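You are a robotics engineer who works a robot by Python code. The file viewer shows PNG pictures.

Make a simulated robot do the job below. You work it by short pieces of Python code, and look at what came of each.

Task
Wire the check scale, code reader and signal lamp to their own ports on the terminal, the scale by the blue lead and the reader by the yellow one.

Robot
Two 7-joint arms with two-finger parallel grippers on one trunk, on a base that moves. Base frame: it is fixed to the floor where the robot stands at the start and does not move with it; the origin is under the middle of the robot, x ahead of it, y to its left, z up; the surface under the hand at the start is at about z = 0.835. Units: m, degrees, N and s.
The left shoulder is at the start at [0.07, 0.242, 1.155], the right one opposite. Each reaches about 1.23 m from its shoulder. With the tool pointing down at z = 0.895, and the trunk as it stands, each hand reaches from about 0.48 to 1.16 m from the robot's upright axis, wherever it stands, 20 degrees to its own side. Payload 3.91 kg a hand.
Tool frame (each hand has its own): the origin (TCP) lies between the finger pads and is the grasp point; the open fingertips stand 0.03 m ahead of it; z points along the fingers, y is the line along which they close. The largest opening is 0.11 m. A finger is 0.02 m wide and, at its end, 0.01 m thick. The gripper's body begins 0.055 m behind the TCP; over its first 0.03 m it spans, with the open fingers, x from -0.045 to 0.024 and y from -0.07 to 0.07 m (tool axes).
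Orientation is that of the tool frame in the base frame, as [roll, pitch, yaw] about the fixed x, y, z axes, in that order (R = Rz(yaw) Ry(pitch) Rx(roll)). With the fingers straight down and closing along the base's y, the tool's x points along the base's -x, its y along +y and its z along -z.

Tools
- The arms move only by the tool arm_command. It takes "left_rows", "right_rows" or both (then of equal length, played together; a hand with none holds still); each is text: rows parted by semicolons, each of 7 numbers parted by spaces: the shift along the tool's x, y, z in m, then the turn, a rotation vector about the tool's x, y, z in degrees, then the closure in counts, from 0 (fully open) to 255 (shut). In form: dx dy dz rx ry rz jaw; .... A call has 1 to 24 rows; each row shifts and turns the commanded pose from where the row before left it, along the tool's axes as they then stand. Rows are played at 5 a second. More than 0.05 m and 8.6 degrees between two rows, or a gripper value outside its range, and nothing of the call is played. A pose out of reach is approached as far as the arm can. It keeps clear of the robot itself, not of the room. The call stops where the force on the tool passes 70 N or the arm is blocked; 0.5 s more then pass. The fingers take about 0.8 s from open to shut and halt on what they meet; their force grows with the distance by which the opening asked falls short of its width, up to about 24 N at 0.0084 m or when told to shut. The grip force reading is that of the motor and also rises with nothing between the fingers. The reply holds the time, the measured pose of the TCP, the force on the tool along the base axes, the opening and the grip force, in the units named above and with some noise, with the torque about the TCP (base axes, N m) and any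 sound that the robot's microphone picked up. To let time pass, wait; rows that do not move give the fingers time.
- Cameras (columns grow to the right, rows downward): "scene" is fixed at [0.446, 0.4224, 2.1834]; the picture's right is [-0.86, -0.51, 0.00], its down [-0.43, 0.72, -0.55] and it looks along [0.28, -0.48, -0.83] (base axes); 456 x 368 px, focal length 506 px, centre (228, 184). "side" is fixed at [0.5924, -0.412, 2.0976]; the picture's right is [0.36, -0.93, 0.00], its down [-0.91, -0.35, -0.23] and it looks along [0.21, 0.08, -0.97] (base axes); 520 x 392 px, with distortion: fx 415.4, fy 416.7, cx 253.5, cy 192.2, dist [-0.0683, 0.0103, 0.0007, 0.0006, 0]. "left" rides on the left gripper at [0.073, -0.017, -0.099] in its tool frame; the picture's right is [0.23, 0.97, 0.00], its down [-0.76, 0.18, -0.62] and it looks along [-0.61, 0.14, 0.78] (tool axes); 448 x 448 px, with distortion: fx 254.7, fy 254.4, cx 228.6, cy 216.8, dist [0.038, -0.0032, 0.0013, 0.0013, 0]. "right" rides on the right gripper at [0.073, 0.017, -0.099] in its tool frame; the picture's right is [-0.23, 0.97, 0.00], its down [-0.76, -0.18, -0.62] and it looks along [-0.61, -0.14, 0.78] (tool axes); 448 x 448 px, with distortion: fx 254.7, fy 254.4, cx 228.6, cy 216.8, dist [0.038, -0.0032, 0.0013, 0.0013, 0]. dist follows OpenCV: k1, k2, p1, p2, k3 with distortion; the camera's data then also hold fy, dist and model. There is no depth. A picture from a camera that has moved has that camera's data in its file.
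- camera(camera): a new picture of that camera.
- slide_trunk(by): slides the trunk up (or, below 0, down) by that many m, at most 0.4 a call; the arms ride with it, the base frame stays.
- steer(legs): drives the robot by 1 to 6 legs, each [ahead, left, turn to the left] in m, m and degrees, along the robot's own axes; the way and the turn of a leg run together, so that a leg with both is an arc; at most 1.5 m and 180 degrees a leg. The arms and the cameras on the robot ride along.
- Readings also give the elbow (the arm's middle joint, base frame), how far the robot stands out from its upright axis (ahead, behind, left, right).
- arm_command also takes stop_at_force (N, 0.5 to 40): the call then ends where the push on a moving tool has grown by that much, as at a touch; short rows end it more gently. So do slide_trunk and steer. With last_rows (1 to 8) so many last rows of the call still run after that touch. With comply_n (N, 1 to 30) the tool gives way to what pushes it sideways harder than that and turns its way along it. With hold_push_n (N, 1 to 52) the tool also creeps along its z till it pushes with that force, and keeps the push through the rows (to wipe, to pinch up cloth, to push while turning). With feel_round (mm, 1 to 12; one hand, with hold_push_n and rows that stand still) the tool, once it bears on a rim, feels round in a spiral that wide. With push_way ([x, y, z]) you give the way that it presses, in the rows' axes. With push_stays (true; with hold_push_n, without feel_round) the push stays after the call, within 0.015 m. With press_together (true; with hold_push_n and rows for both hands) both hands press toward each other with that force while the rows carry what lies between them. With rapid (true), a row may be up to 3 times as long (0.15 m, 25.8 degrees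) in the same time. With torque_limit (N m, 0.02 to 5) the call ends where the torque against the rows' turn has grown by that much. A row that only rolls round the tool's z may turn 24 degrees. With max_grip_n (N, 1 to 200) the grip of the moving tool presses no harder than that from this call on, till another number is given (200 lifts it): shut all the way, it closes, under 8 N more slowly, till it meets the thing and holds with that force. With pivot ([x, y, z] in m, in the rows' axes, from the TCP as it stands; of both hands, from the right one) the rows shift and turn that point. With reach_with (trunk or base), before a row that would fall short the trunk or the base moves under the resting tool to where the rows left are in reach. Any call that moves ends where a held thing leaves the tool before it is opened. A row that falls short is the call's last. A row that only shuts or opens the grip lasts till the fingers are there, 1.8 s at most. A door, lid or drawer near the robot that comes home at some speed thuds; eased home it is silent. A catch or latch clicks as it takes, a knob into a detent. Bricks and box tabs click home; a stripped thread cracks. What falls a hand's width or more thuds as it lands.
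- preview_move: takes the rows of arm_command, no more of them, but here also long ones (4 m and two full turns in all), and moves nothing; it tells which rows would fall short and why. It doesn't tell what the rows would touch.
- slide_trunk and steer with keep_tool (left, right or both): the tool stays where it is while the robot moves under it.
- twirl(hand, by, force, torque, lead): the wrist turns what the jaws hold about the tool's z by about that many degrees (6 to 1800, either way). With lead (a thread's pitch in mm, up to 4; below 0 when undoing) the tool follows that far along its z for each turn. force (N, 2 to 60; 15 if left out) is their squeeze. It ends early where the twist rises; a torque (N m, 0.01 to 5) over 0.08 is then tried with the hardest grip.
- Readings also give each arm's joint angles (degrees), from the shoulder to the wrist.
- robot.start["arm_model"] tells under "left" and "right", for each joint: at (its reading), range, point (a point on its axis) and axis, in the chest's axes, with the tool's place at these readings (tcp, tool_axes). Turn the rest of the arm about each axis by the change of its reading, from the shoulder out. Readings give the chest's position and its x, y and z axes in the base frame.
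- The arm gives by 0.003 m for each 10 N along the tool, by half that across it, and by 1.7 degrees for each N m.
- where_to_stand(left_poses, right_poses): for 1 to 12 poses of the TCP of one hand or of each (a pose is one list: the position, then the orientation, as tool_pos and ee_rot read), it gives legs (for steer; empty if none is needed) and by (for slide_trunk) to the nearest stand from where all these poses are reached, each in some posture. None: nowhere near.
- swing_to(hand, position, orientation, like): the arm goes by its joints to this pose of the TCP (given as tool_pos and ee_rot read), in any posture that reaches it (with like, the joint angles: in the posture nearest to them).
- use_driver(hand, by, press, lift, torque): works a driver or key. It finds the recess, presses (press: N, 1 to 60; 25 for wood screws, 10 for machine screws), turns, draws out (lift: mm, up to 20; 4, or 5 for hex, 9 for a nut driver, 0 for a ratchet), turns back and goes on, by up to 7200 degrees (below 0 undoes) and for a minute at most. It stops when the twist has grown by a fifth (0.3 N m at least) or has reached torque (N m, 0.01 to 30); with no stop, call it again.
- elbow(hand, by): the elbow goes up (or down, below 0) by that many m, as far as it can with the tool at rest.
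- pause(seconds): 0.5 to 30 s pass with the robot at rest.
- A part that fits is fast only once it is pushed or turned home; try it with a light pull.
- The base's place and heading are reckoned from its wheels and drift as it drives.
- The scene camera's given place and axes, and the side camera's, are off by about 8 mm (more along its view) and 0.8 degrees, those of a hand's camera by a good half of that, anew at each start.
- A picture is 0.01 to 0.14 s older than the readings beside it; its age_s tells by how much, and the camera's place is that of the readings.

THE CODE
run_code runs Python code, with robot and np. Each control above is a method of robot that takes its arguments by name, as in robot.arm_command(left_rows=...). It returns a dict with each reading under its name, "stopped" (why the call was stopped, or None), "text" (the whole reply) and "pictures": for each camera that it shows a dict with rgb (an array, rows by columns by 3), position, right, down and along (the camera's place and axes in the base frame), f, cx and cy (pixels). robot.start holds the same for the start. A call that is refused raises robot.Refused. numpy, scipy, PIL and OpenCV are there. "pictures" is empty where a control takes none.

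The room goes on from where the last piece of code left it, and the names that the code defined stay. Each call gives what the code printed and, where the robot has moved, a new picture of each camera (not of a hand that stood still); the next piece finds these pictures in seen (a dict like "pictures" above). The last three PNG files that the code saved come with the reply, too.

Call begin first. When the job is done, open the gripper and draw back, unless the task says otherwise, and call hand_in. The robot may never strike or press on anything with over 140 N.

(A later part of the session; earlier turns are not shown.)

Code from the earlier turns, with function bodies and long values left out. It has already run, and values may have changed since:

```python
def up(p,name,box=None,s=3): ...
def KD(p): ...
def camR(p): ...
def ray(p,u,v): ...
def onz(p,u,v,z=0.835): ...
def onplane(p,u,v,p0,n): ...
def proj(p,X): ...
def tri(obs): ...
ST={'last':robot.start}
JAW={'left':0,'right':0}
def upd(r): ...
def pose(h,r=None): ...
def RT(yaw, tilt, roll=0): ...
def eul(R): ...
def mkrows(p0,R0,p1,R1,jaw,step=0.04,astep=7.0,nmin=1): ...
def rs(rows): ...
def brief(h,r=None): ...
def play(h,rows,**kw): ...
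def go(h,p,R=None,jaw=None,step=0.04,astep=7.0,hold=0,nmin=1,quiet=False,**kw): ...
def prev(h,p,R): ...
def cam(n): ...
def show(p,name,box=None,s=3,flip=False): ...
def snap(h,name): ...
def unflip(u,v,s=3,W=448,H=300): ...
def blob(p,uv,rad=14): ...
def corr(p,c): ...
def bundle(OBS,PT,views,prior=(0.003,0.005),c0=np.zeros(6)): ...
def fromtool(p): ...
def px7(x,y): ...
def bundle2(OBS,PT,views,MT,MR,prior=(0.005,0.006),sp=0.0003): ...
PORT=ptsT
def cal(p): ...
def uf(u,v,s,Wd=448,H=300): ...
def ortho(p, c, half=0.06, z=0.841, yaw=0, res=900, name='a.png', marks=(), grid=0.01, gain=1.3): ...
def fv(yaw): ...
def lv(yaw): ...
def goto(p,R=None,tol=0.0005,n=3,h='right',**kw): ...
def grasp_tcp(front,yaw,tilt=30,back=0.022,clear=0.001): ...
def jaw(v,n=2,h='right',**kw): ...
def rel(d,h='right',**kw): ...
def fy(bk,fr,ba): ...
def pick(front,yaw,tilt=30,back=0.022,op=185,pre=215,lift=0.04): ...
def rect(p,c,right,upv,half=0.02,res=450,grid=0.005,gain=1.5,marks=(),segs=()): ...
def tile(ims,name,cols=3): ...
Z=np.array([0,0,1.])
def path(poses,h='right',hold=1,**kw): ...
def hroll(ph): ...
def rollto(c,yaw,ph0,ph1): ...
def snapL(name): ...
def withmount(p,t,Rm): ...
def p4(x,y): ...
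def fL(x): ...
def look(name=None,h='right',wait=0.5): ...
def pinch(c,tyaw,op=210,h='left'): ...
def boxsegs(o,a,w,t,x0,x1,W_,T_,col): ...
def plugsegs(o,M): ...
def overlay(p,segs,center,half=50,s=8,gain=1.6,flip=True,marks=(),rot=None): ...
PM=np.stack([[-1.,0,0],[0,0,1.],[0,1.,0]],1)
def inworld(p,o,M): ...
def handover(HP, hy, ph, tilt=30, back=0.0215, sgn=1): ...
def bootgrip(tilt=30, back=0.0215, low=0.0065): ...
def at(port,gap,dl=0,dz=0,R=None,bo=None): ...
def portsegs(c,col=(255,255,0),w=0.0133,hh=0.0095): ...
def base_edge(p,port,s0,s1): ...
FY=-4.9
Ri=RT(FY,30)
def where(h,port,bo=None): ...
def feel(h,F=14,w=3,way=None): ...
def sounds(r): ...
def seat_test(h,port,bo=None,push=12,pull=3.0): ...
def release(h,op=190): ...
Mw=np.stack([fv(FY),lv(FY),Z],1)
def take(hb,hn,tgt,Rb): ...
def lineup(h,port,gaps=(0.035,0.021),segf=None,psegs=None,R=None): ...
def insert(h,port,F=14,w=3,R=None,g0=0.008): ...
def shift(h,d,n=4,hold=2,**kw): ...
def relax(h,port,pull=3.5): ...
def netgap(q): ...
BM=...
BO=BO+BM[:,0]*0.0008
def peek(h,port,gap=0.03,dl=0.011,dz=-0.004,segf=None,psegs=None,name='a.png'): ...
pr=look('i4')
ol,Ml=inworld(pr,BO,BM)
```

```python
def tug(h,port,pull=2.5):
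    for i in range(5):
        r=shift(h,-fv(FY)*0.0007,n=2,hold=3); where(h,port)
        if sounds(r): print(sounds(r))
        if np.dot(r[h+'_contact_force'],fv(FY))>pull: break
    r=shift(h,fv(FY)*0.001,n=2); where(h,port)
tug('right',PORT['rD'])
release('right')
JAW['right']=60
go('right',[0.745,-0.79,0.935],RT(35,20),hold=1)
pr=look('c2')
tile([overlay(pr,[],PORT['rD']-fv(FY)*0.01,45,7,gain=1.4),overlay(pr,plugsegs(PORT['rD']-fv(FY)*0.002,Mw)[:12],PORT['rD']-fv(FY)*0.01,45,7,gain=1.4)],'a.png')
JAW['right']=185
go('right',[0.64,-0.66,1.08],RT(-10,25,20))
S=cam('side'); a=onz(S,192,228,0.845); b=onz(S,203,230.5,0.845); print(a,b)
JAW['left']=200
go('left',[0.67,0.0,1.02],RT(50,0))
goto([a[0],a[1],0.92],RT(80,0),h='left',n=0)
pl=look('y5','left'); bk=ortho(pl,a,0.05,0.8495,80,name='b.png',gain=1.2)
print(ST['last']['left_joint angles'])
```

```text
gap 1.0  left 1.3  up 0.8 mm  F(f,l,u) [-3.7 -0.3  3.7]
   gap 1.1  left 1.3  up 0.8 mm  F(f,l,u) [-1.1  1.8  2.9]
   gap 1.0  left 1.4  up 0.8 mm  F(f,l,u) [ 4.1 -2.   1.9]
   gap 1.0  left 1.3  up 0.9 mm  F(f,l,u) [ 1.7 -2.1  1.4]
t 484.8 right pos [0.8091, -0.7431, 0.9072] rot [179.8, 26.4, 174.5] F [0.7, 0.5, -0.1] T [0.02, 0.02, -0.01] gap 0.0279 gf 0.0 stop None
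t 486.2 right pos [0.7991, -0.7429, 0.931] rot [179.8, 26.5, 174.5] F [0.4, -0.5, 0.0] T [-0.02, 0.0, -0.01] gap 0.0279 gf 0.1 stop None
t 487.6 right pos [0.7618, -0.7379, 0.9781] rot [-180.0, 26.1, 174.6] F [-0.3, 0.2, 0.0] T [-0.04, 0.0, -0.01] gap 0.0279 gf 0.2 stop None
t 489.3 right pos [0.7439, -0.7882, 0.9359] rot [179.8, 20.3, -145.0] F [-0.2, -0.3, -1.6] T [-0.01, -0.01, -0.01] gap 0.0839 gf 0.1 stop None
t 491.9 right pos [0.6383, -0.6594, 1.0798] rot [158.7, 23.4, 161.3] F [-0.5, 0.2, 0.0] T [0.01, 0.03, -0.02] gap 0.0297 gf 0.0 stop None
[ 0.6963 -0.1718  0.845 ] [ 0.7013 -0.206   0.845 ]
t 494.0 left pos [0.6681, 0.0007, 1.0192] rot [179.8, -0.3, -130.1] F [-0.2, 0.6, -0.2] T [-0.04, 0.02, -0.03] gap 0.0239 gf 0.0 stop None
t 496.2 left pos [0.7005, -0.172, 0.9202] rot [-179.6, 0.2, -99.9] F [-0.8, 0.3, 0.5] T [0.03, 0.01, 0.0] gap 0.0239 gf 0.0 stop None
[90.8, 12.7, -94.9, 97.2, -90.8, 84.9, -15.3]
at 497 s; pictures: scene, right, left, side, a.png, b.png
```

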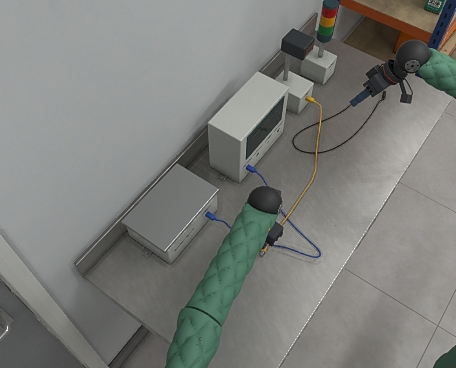

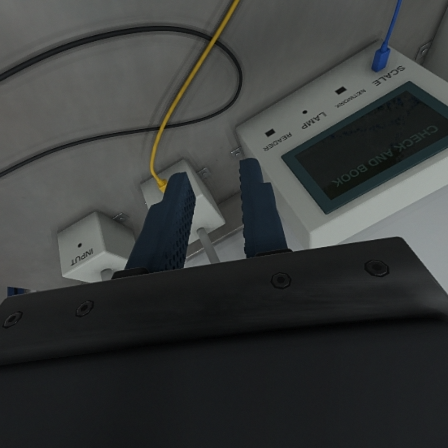

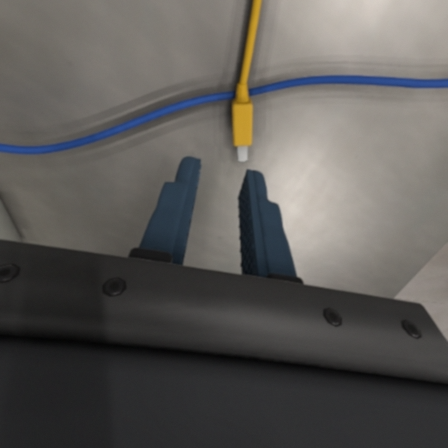

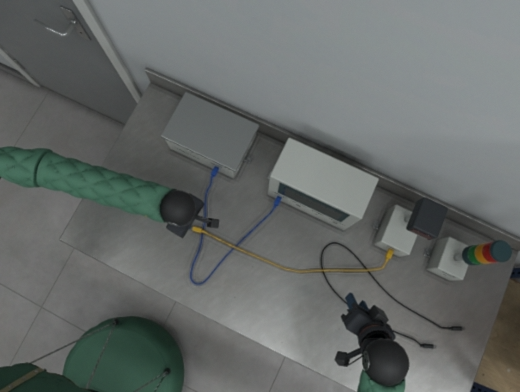

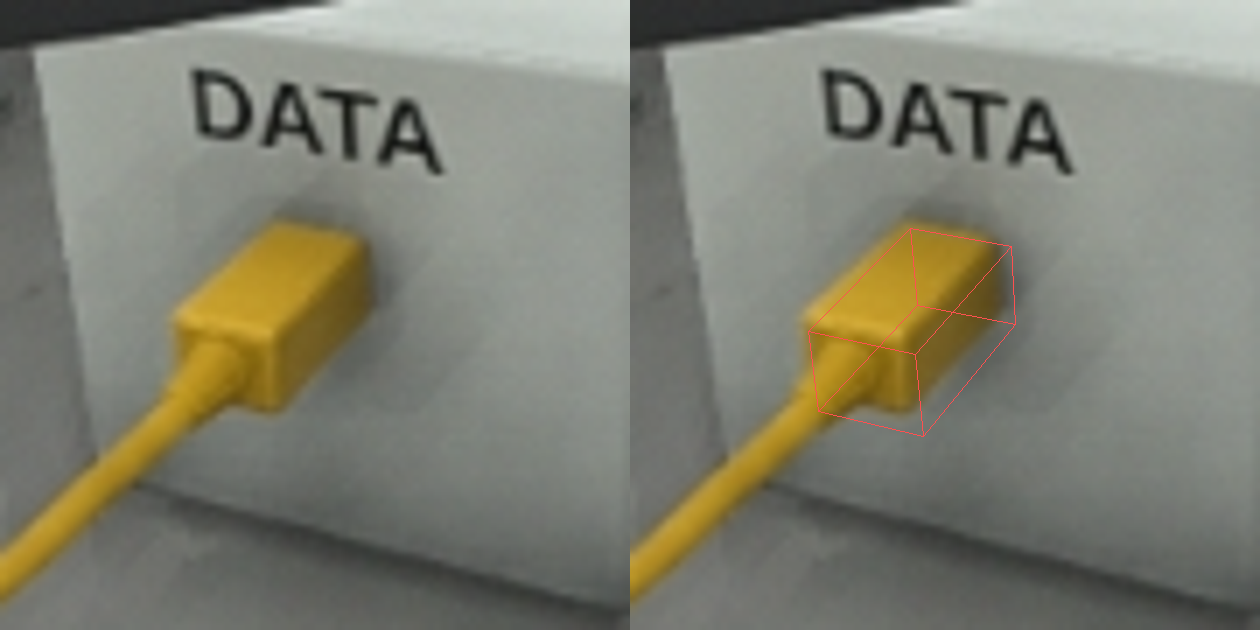

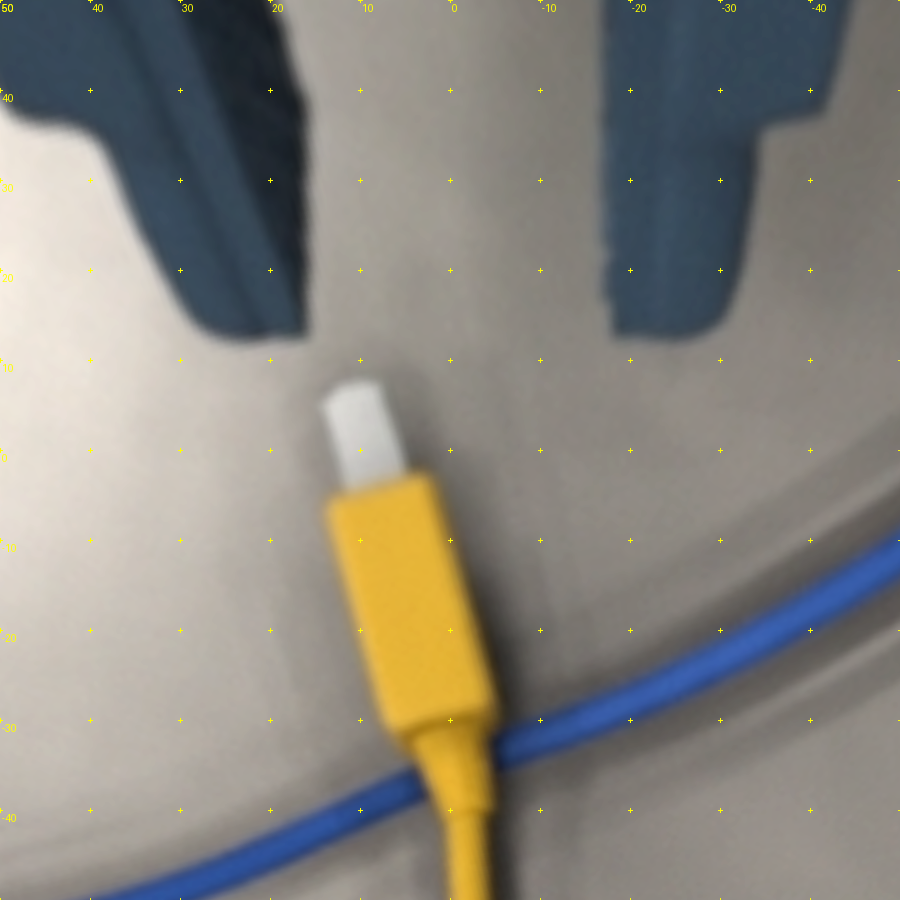

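```python
fr,yaw,L=fy(bk,(380,485),(441,722)); print(fr,yaw,L)
goto(np.array([fr[0],fr[1],0.90])+0.012*fv(yaw),RT(yaw,0),h='left',n=1,step=0.01)
pl=look('y6','left'); bk=ortho(pl,fr,0.04,0.8495,yaw,name='b.png',gain=1.1,marks=[fr])
```

```text
[ 0.688  -0.1743  0.8495] 94.43373011044552 0.02719159274572534
t 498.8 left pos [0.6865, -0.1633, 0.9002] rot [-180.0, 0.1, -85.6] F [1.1, -0.1, -0.5] T [0.0, -0.01, 0.01] gap 0.0239 gf 0.1 stop None
at 499 s; pictures: scene, left, side, b.png
```

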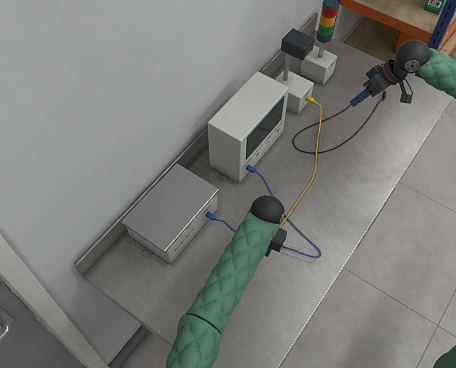

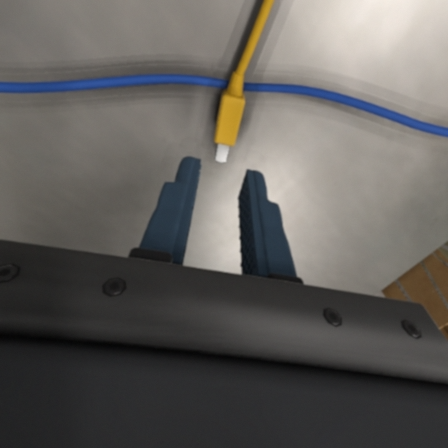

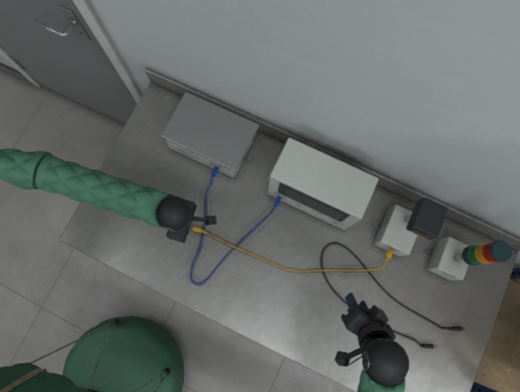

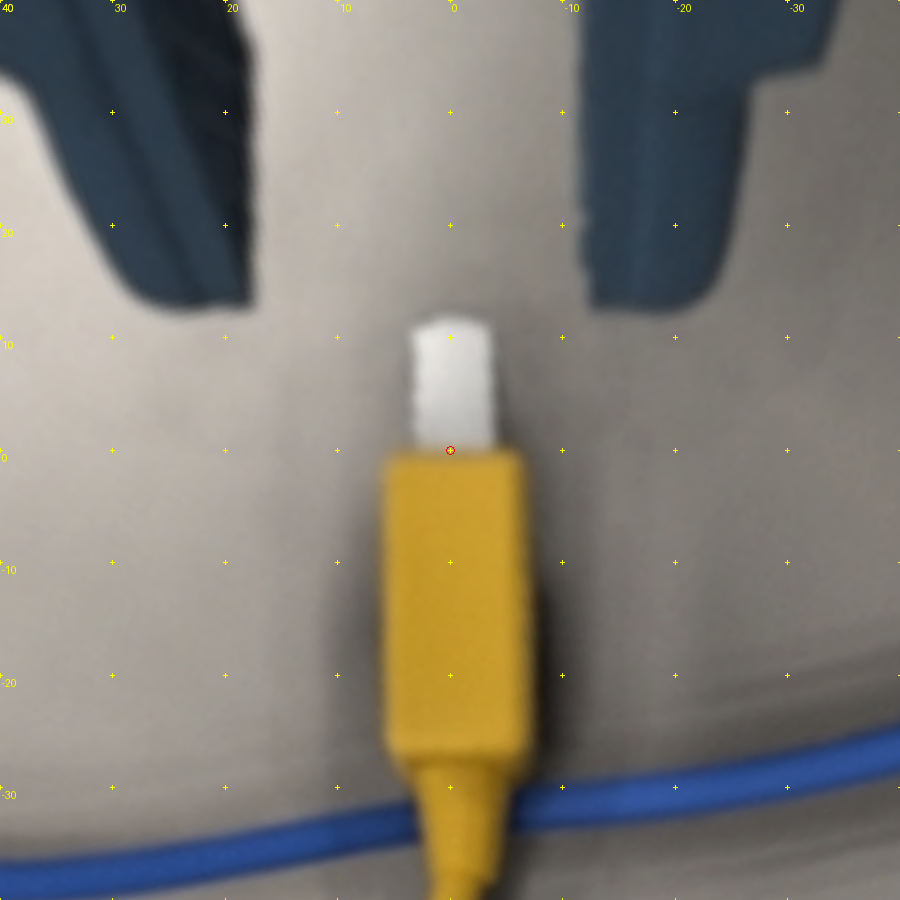

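```python
front,yaw,L=fy(bk,(454,452),(458,757)); print(front,yaw,L)
c=front+0.0124*fv(yaw)
ok=pinch(c,yaw,op=212,h='left')
if ok:
    rel([0,-0.015,0.05],'left',step=0.01,hold=1)
    PO=np.array([0.0122,0,0.0233]); BO,BM=bootgrip(30,0.021,0.009)
    HP=np.array([0.72,-0.37,0.99]); Rn,Rb=handover(HP,5,-50,sgn=-1)
    go('left',[0.70,-0.26,0.99],RT(55,0,-10),step=0.015,astep=4)
    prev('left',HP-Rn@PO,Rn); prev('right',HP-Rb@BO,Rb)
    p=look('y7','left'); o,M=inworld(p,PO,PM)
    overlay(p,plugsegs(o,M),o-M[:,0]*0.012,55,7,gain=1.2).save('a.png')
```

```text
[ 0.6884 -0.1744  0.8495] 95.18510709346998 0.027113442522706317
t 500.8 left pos [0.6863, -0.1625, 0.8903] rot [179.8, 0.3, -85.0] F [0.3, -0.1, -0.4] T [0.02, 0.0, 0.02] gap 0.019 gf 0.1 stop None
t 503.1 left pos [0.6889, -0.1631, 0.8772] rot [179.9, 0.0, -85.0] F [-0.6, -0.2, -0.8] T [-0.01, -0.03, 0.0] gap 0.019 gf 0.1 stop None
t 505.7 left pos [0.6865, -0.1617, 0.8646] rot [179.9, 0.0, -85.1] F [-0.3, -0.3, 0.5] T [-0.02, -0.01, 0.0] gap 0.019 gf 0.1 stop stopped in row 10 (left hand): the force on the tool changed by as much as was asked; the commanded pose now lies on the row's line, as far along as the tool got
t 506.2 left pos [0.687, -0.1628, 0.8646] rot [179.9, 0.1, -84.6] F [0.2, 0.6, -0.1] T [0.02, 0.0, -0.01] gap 0.019 gf 0.0 stop None
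t 507.4 left pos [0.6867, -0.1624, 0.8663] rot [-179.8, -0.4, -84.6] F [0.3, -0.6, 1.1] T [-0.04, 0.03, 0.0] gap 0.0071 gf 23.6 stop None
t 509.1 left pos [0.6865, -0.1786, 0.9143] rot [-179.9, -0.3, -84.5] F [0.5, 0.8, 0.0] T [0.0, -0.02, -0.03] gap 0.0071 gf 23.3 stop None
t 511.7 left pos [0.6999, -0.2605, 0.9894] rot [-170.2, 0.1, -124.8] F [0.0, 0.4, -0.3] T [0.03, -0.01, 0.01] gap 0.0071 gf 23.8 stop None
every row is in reach
every row is in reach
at 512 s; pictures: scene, left, side, a.png
```

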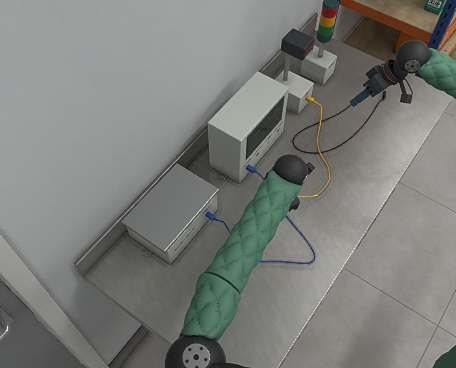

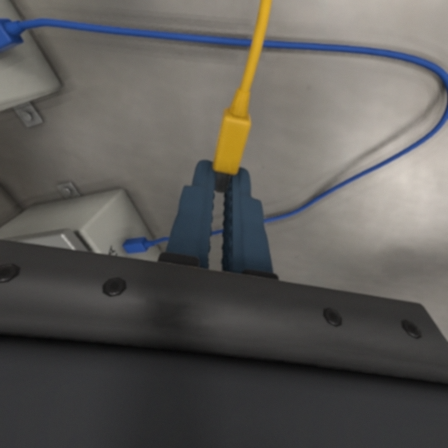

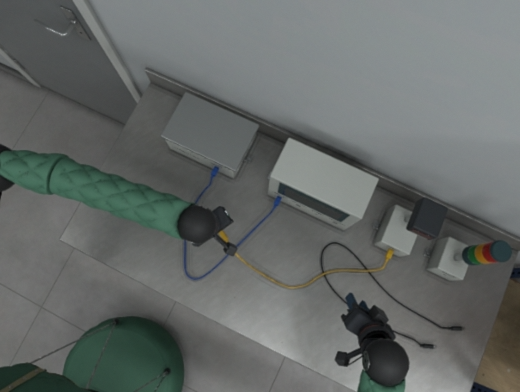

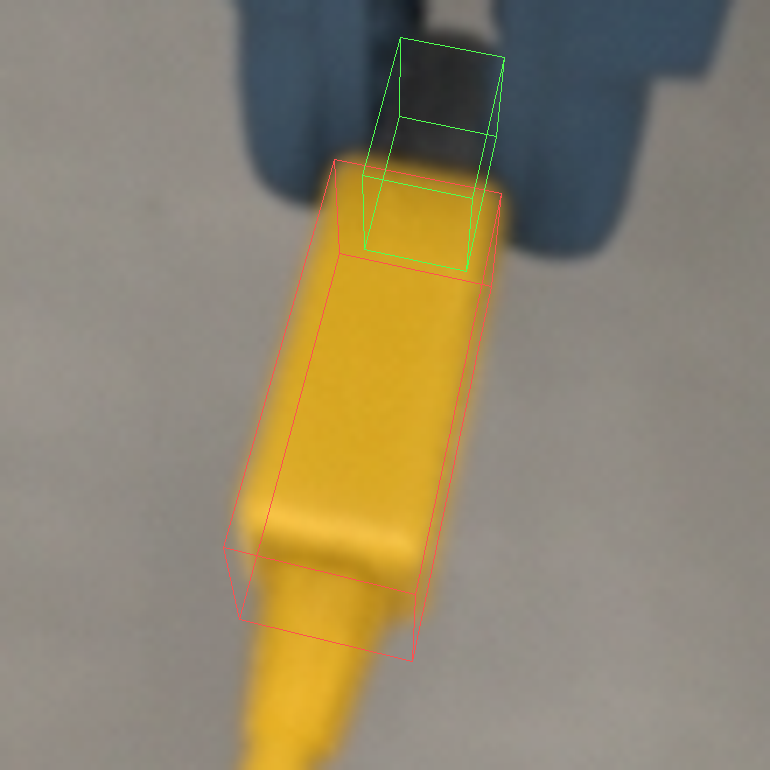

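```python
PO=np.array([0.0116,0,0.0231])
goto(HP-Rn@PO,Rn,h='left',step=0.015,astep=4,n=1)
JAW['right']=180
go('right',HP-Rb@BO-Rb[:,2]*0.12,Rb)
goto(HP-Rb@BO-Rb[:,2]*0.035,Rb,n=1,step=0.02)
pl=look('h0','left'); pr=look('h1','right'); o,M=inworld(pl,PO,PM)
tile([overlay(q,plugsegs(o,M),o-M[:,0]*0.012,45,7,gain=1.2) for q in (pl,pr)],'a.png')
```

```text
t 516.5 left pos [0.7286, -0.3515, 1.003] rot [-129.8, 0.0, -175.2] F [0.3, 0.3, -0.5] T [-0.01, 0.0, -0.01] gap 0.0071 gf 24.0 stop None
t 518.2 right pos [0.6414, -0.4588, 1.087] rot [136.1, 22.7, 164.4] F [0.1, 0.6, -0.3] T [0.02, -0.01, -0.01] gap 0.0329 gf 0.0 stop None
t 520.4 right pos [0.6796, -0.4066, 1.0303] rot [136.0, 22.1, 164.6] F [-0.3, 0.6, -0.1] T [-0.02, 0.01, 0.0] gap 0.0329 gf 0.0 stop None
at 521 s; pictures: scene, right, left, side, a.png
```

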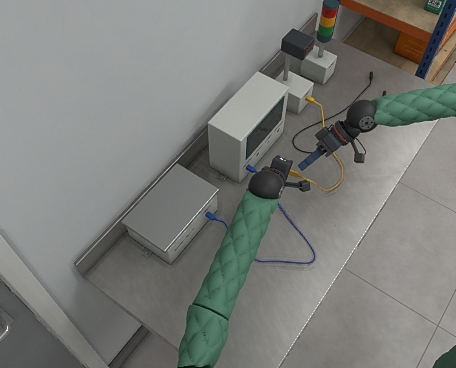

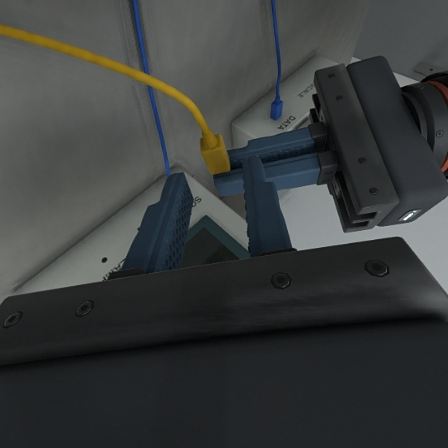

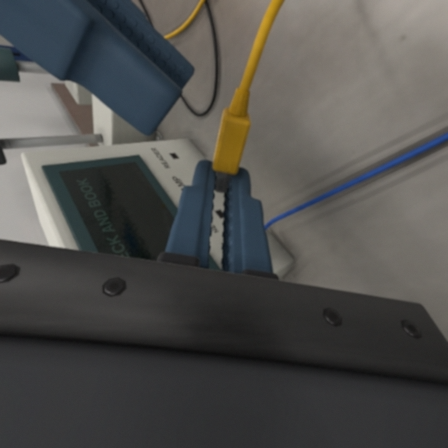

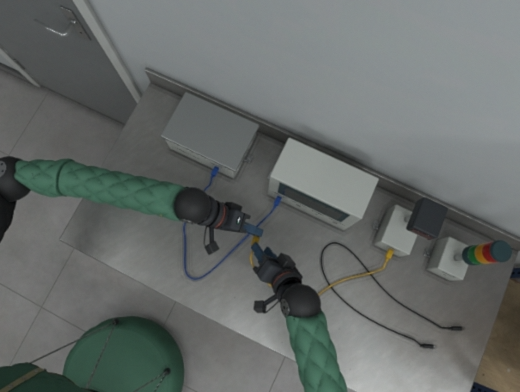

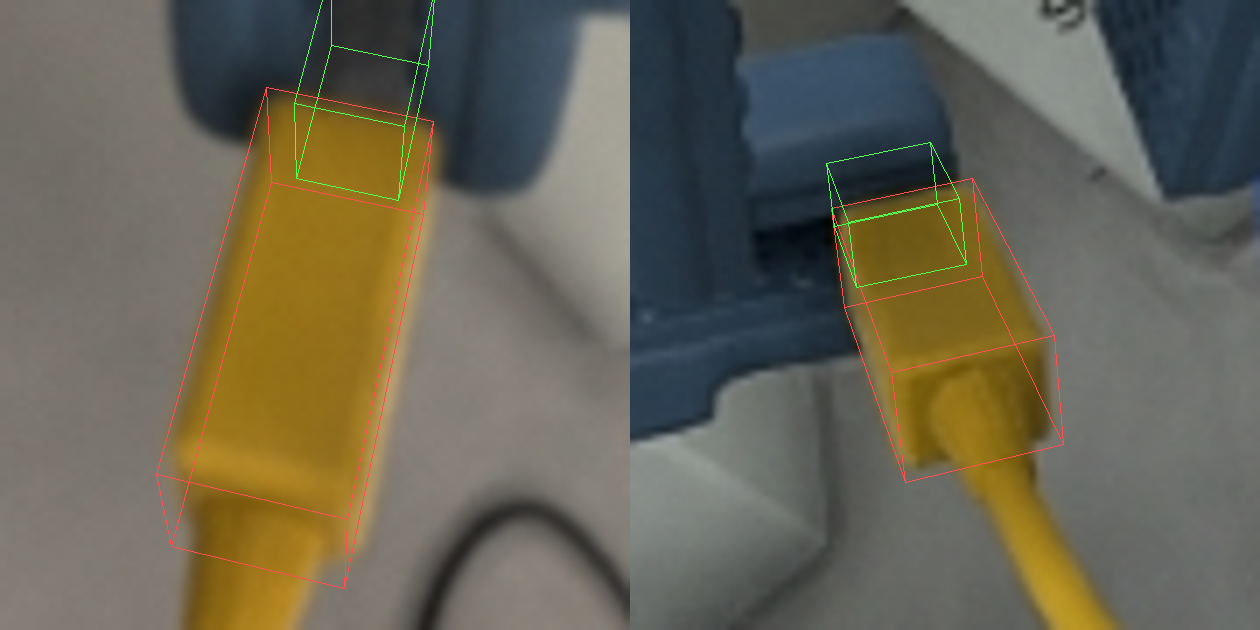

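```python
ok=take('right','left',o+0.0002*Rb[:,1]-Rb@BO,Rb)
pl=look('h5','left'); pr=look('h6','right'); ol,Ml=inworld(pr,BO,BM)
tile([overlay(q,plugsegs(ol,Ml),ol-Ml[:,0]*0.005,40,8,gain=1.3) for q in (pr,pl)],'b.png',2); brief('right')
if ok:
    go('left',[0.72,-0.17,1.10],RT(0,0,-30))
    go('left',[0.62,0.25,1.15],RT(0,0,0))
    go('right',at(PORT['tR'],0.12,0.03,0.06),Ri,step=0.012,astep=4)
    go('right',at(PORT['tR'],0.06,0.011,0.0),Ri,step=0.01)
    q=peek('right',PORT['tR'],dl=0.013)
```

```text
t 523.0 right pos [0.687, -0.3925, 1.0152] rot [135.8, 22.7, 164.7] F [1.0, 0.2, 0.0] T [-0.02, 0.0, 0.0] gap 0.0277 gf 0.1 stop None
t 526.6 right pos [0.6934, -0.387, 1.0065] rot [135.8, 22.5, 164.6] F [-0.5, -0.8, -0.4] T [-0.01, -0.01, 0.01] gap 0.0277 gf 0.1 stop None
t 527.4 right pos [0.6932, -0.3867, 1.0065] rot [135.7, 22.4, 164.7] F [-0.2, 0.4, -0.9] T [0.0, 0.01, 0.0] gap 0.0187 gf 0.0 stop None
t 528.4 right pos [0.6934, -0.3874, 1.0063] rot [135.9, 22.6, 164.6] F [1.3, -2.7, -0.2] T [-0.04, 0.02, -0.1] gap 0.0139 gf 24.2 stop None
t 528.4 left pos [0.728, -0.351, 1.0029] rot [-130.0, -0.1, -175.2] F [-0.3, 1.8, 0.5] T [0.02, 0.05, 0.03] gap 0.0071 gf 24.4 stop None
t 529.4 left pos [0.7273, -0.3515, 1.0045] rot [-130.0, -0.1, -175.2] F [-0.5, 0.4, -1.2] T [-0.01, -0.02, -0.02] gap 0.0189 gf 0.2 stop None
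t 530.6 left pos [0.7369, -0.3274, 1.0228] rot [-130.0, -0.1, -175.2] F [0.2, -0.1, -0.4] T [0.02, -0.03, -0.01] gap 0.0189 gf 0.0 stop None
t 531.6 right pos [0.6933, -0.3869, 1.0063] rot [135.9, 22.5, 164.7] F [-0.4, 0.3, 0.4] T [-0.01, 0.01, -0.01] gap 0.0139 gf 23.6 stop None
t 533.1 left pos [0.7208, -0.1705, 1.0977] rot [-149.9, 0.1, 179.9] F [-0.8, -0.7, 0.1] T [-0.02, 0.0, 0.0] gap 0.0189 gf 0.0 stop None
t 535.9 left pos [0.6119, 0.2527, 1.1571] rot [179.9, -0.2, -179.9] F [-0.6, -0.5, -0.3] T [0.03, 0.01, 0.01] gap 0.0189 gf 0.2 stop None
t 539.0 right pos [0.7073, -0.5243, 0.9649] rot [180.0, 30.0, 175.3] F [-0.8, 0.1, -0.2] T [-0.01, -0.02, -0.01] gap 0.0139 gf 24.4 stop None
t 541.9 right pos [0.7661, -0.5488, 0.9071] rot [179.9, 30.0, 175.3] F [-0.1, -0.1, 0.6] T [0.01, 0.01, -0.02] gap 0.0139 gf 24.0 stop None
t 543.7 right pos [0.7961, -0.5477, 0.8989] rot [179.9, 29.9, 174.8] F [-0.5, -1.2, 0.3] T [0.0, 0.0, 0.0] gap 0.0139 gf 23.9 stop None
   gap 29.8  left 14.4  up -6.7 mm  F(f,l,u) [-0.2 -0.3 -1. ]
at 544 s; pictures: scene, right, left, side, b.png, a.png
```

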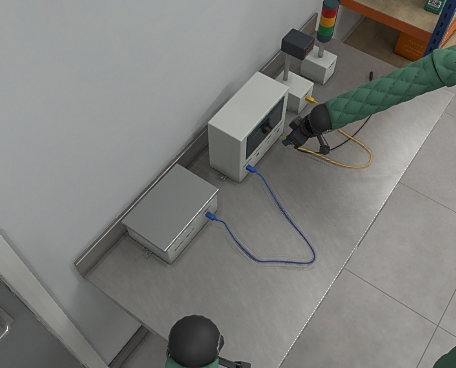

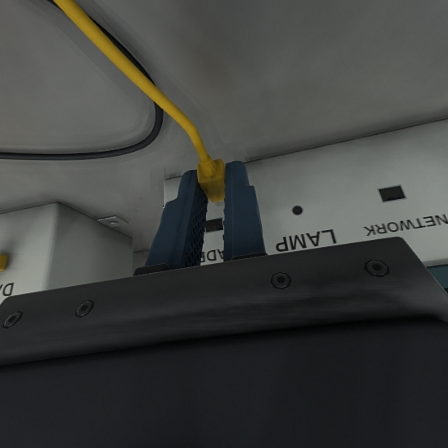

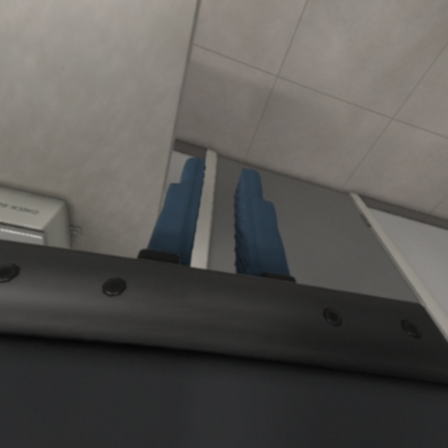

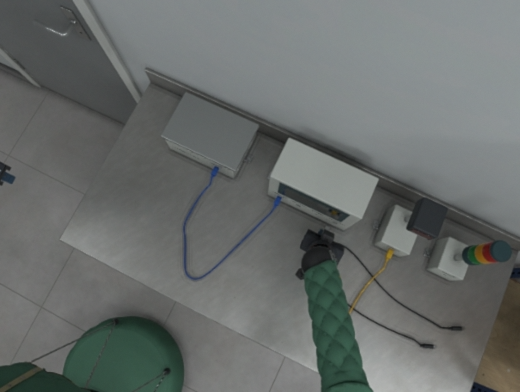

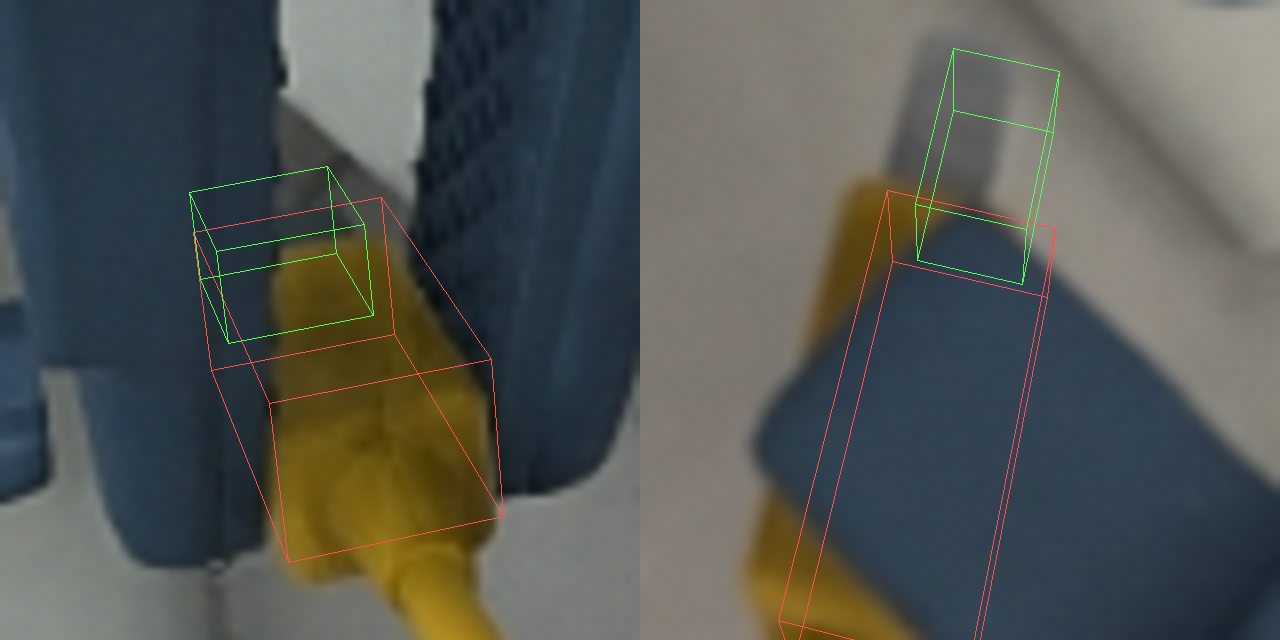

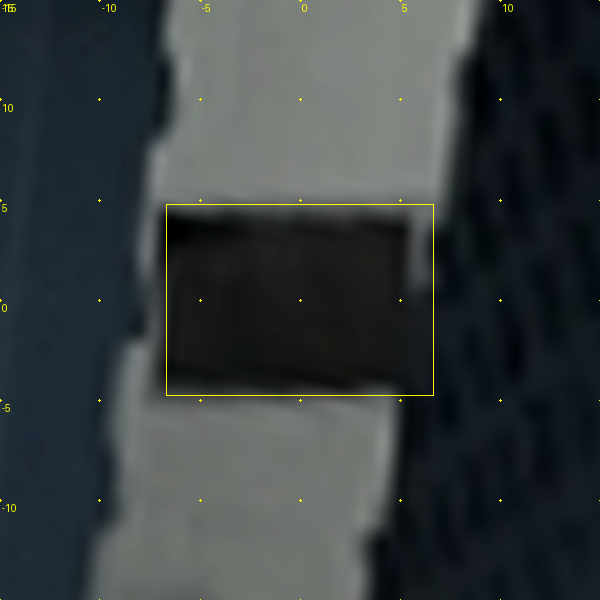

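```python
BO=BO-BM[:,2]*0.0024+BM[:,0]*0.0005
PORT['tR']=PORT['tR']+lv(FY)*0.0007-Z*0.0002
goto(at(PORT['tR'],0.021),Ri,step=0.004,n=2,stop_at_force=4)
q=look('i21'); where('right',PORT['tR']); ol,Ml=inworld(q,BO,BM)
overlay(q,plugsegs(ol,Ml)+portsegs(PORT['tR']),ol+Ml[:,0]*0.0,40,9,gain=1.3).save('a.png')
def offs(q,k):
    b=blob(q,proj(q,PORT[k]),18)
    if b is None: return None
    d=onplane(q,*b[0],PORT[k],fv(FY))-PORT[k]; return np.round([1000*d@lv(FY),1000*d[2]],1)
print(offs(q,'tL'),offs(q,'tN'))
```

```text
t 547.2 right pos [0.8024, -0.5616, 0.9082] rot [179.6, 29.8, 174.7] F [0.3, -0.2, 0.2] T [-0.04, 0.0, -0.01] gap 0.0139 gf 23.6 stop None
   gap 21.7  left 0.5  up 0.6 mm  F(f,l,u) [0.2 0.1 0. ]
[0.2 0.6] [0.  0.5]
at 548 s; pictures: scene, right, side, a.png
```

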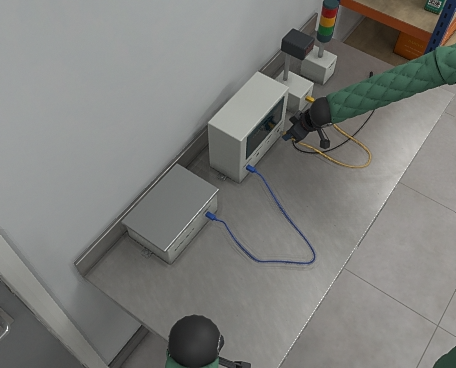

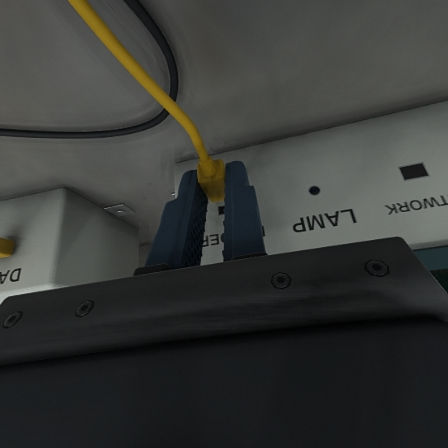

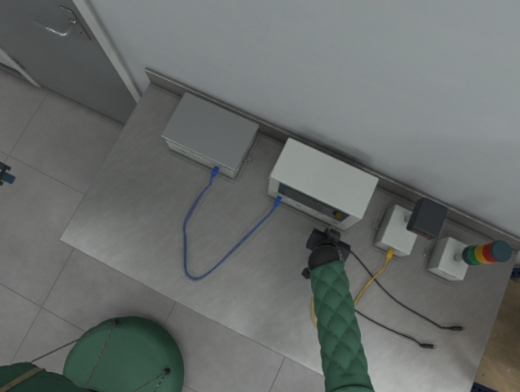

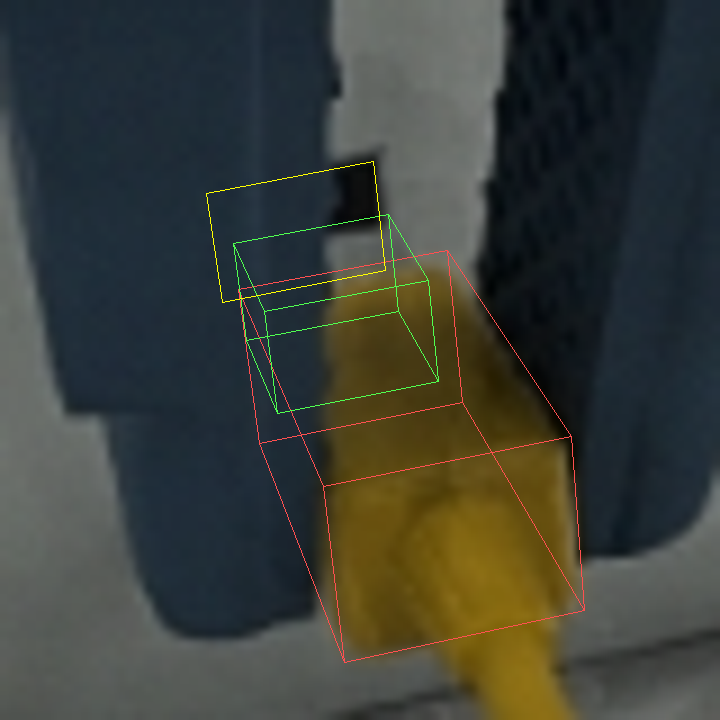

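```python
PORT['tR']=PORT['tR']-lv(FY)*0.0005+Z*0.001
r=insert('right',PORT['tR'],F=16)
pr=look('i4'); ol,Ml=inworld(pr,BO,BM)
overlay(pr,plugsegs(ol,Ml)+portsegs(PORT['tR']),ol+Ml[:,0]*0.002,35,9,gain=1.3).save('a.png')
```

```text
t 551.2 right pos [0.8148, -0.5638, 0.9083] rot [-180.0, 30.0, 174.9] F [-1.1, 1.0, -0.5] T [0.0, 0.03, 0.0] gap 0.0139 gf 23.6 stop stopped in row 14 (right hand): the force on the tool changed by as much as was asked; the commanded pose now lies on the row's line, as far along as the tool got
   gap 9.2  left -0.3  up -0.1 mm  F(f,l,u) [-1.2  0.9 -0.5]
t 555.4 right pos [0.8252, -0.5647, 0.9099] rot [-179.4, 26.7, 174.9] F [-4.5, -1.8, 0.3] T [-0.02, -0.01, 0.0] gap 0.0139 gf 24.7 stop stopped in row 4 (right hand): it sank and bears again, or is held from two sides; the commanded pose is now the measured one
["right joints allow a turn about the tool's z of: [150.0, -210.0]", 'the right tool went since the first touch: [0.0074, -0.0004, 0.0017]', 'heard: snap', 'stopped in row 4 (right hand): it sank and bears again, or is held from two sides; the commanded pose is now the measured one']
   gap 0.2  left -0.6  up -0.1 mm  F(f,l,u) [-4.3 -2.2  0.3]
at 556 s; pictures: scene, right, side, a.png
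```

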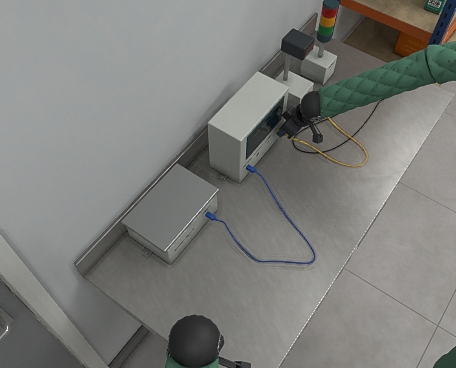

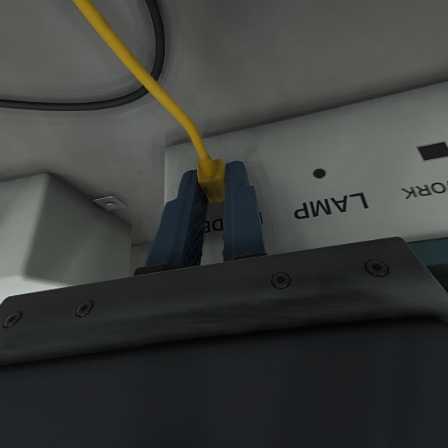

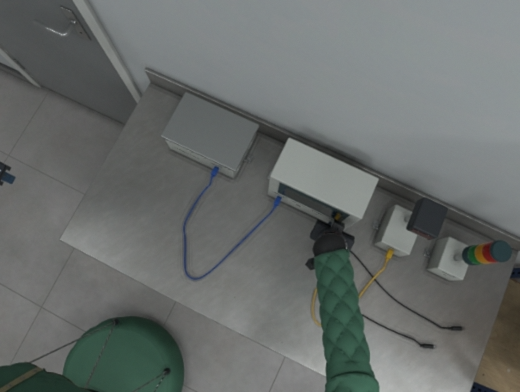

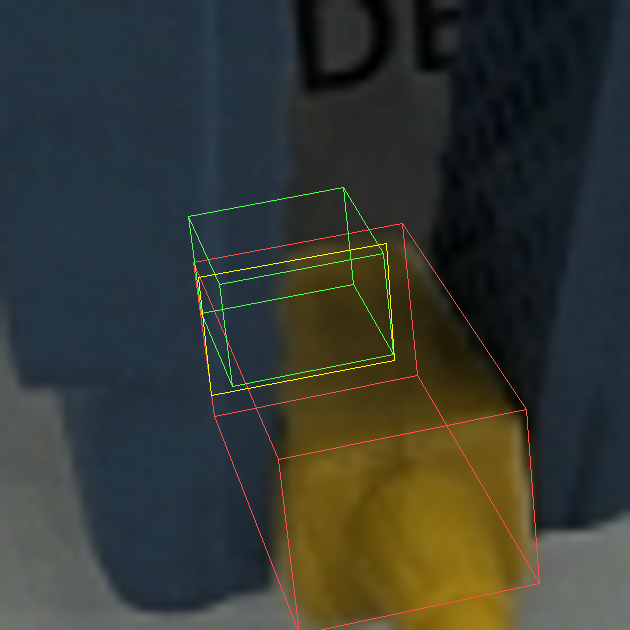

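```python
tug('right',PORT['tR'])
release('right')
JAW['right']=60
go('right',[0.76,-0.61,0.945],RT(35,18),hold=1)
pr=look('c3')
tile([overlay(pr,[],PORT['tR']-fv(FY)*0.01,45,7,gain=1.4),overlay(pr,plugsegs(PORT['tR']-fv(FY)*0.002,Mw)[:12],PORT['tR']-fv(FY)*0.01,45,7,gain=1.4)],'a.png')
JAW['right']=185
go('right',[0.66,-0.78,1.04],RT(-30,25))
goto([0.62,-0.93,0.96],RT(-75,30),n=0)
p=look('k5'); bk=ortho(p,[0.66,-0.98],0.10,0.8405,-75,name='b.png')
show(cam('scene'),'c.png',(220,40,430,240),4.5)
```

```text
gap 0.2  left -0.6  up 0.0 mm  F(f,l,u) [-0.   0.4  2.7]
   gap 0.2  left -0.6  up 0.0 mm  F(f,l,u) [ 2.3 -1.   1. ]
   gap 0.2  left -0.6  up 0.0 mm  F(f,l,u) [2.8 0.3 0.2]
   gap 0.2  left -0.6  up 0.0 mm  F(f,l,u) [ 0.9 -1.9  1.1]
t 561.1 right pos [0.8253, -0.5635, 0.9092] rot [-179.5, 27.0, 174.9] F [0.0, 0.9, 0.2] T [-0.03, 0.03, -0.01] gap 0.0279 gf 0.0 stop None
t 562.5 right pos [0.8126, -0.5635, 0.9367] rot [-179.5, 27.0, 174.9] F [-0.3, 0.2, 0.1] T [0.01, 0.01, -0.01] gap 0.0279 gf 0.0 stop None
t 563.5 right pos [0.7753, -0.5576, 0.979] rot [-179.4, 27.0, 174.9] F [0.1, 0.2, -0.4] T [0.0, 0.0, -0.01] gap 0.0279 gf 0.1 stop None
t 565.2 right pos [0.7615, -0.6115, 0.9451] rot [179.9, 18.0, -144.9] F [0.2, -1.0, 0.4] T [0.01, -0.03, 0.0] gap 0.084 gf 0.0 stop None
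t 568.2 right pos [0.6584, -0.7777, 1.0408] rot [-179.7, 25.0, 149.8] F [0.0, 0.5, -1.1] T [0.03, 0.02, 0.03] gap 0.0305 gf 0.0 stop None
t 571.0 right pos [0.6201, -0.93, 0.9594] rot [-179.9, 29.7, 105.3] F [0.0, 0.0, -0.3] T [0.0, 0.01, -0.02] gap 0.0305 gf 0.2 stop None
at 572 s; pictures: scene, right, side, a.png, b.png, c.png
```

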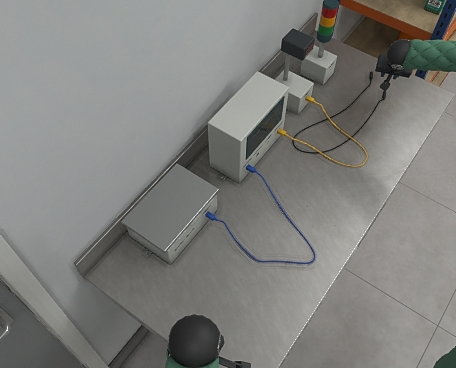

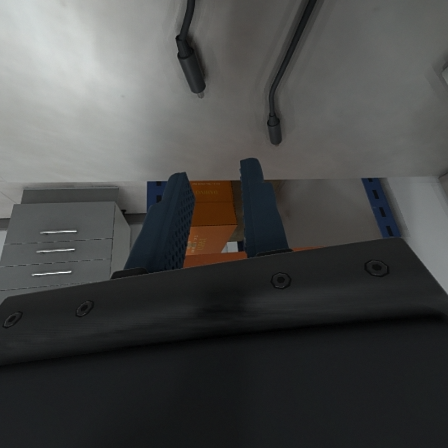

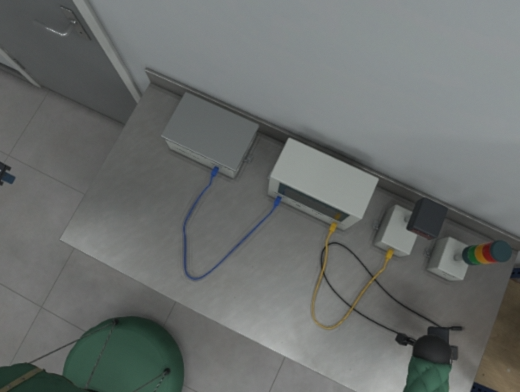

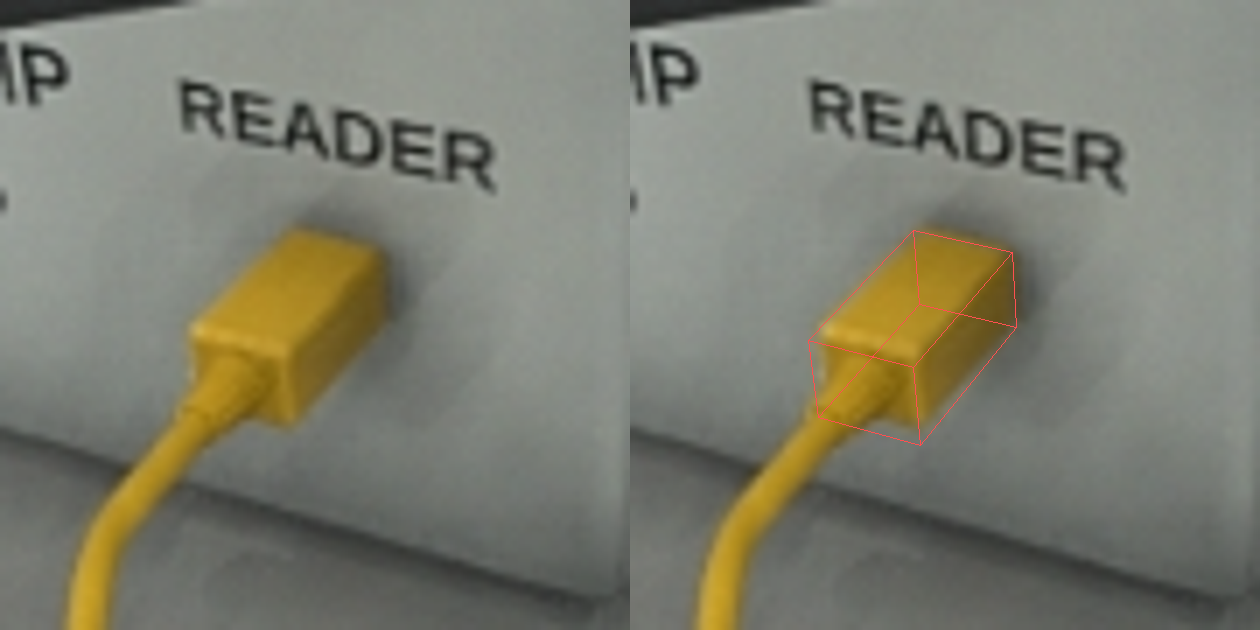

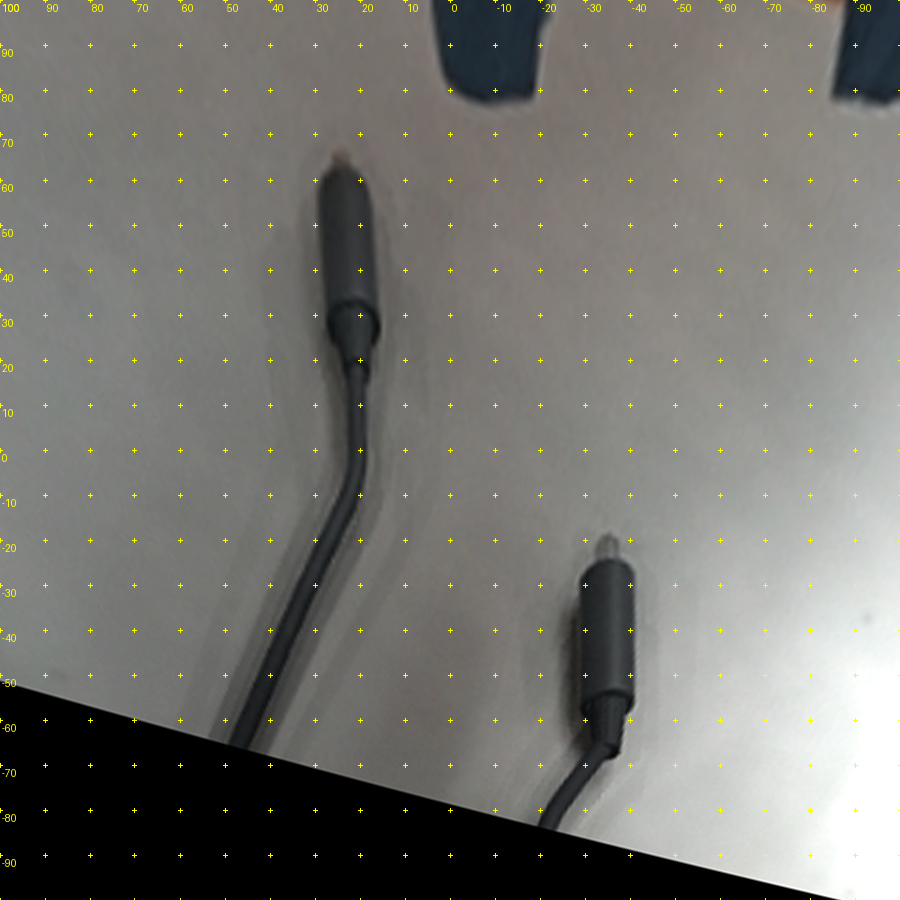

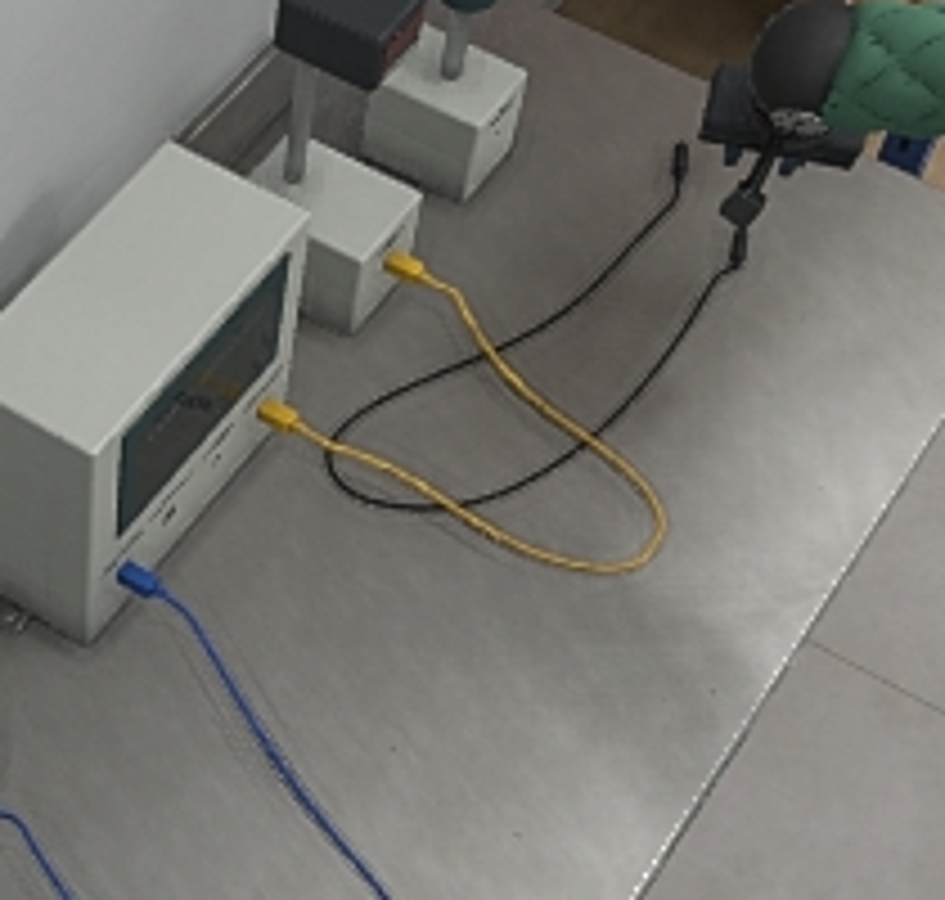

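```python
KR,KL,KNR,KNL=0.0056,0.030,0.00275,0.010
def ring(o,M,x,r,col,n=20):
    a,w,t=M.T; q=[o+a*x+r*(w*np.cos(k*2*np.pi/n)+t*np.sin(k*2*np.pi/n)) for k in range(n)]
    return [(q[i],q[(i+1)%n],col) for i in range(n)]
def barsegs(o,M): return ring(o,M,0,KR,(255,80,80))+ring(o,M,-KL,KR,(255,80,80))+ring(o,M,KNL,KNR,(80,255,80))+ring(o,M,-KL-0.01,0.003,(80,160,255))
def holesegs(c): return ring(c,Mw,0,0.0035,(255,255,0))
def MY(yaw): return np.stack([fv(yaw),lv(yaw),Z],1)
front,yaw,L=fy(bk,(607,575),(607,708)); print(front,yaw,L)
G=grasp_tcp(front,yaw)
goto(G+[0,0,0.03],RT(yaw,30),n=1)
p=look('k6'); bk=ortho(p,front,0.04,0.8406,yaw,marks=[front],gain=1.6)
f0=np.array([front[0],front[1],0.8406])
overlay(p,barsegs(f0,MY(yaw)),f0-0.015*fv(yaw),35,10,gain=1.8).save('b.png')
```

```text
[ 0.6191 -0.9622  0.8405] -75.00000000000007 0.029555555555555574
t 573.8 right pos [0.611, -0.9368, 0.8977] rot [179.9, 30.0, 105.3] F [-0.2, -0.3, 0.4] T [0.01, 0.03, 0.01] gap 0.0305 gf 0.1 stop None
at 574 s; pictures: scene, right, side, a.png, b.png
```

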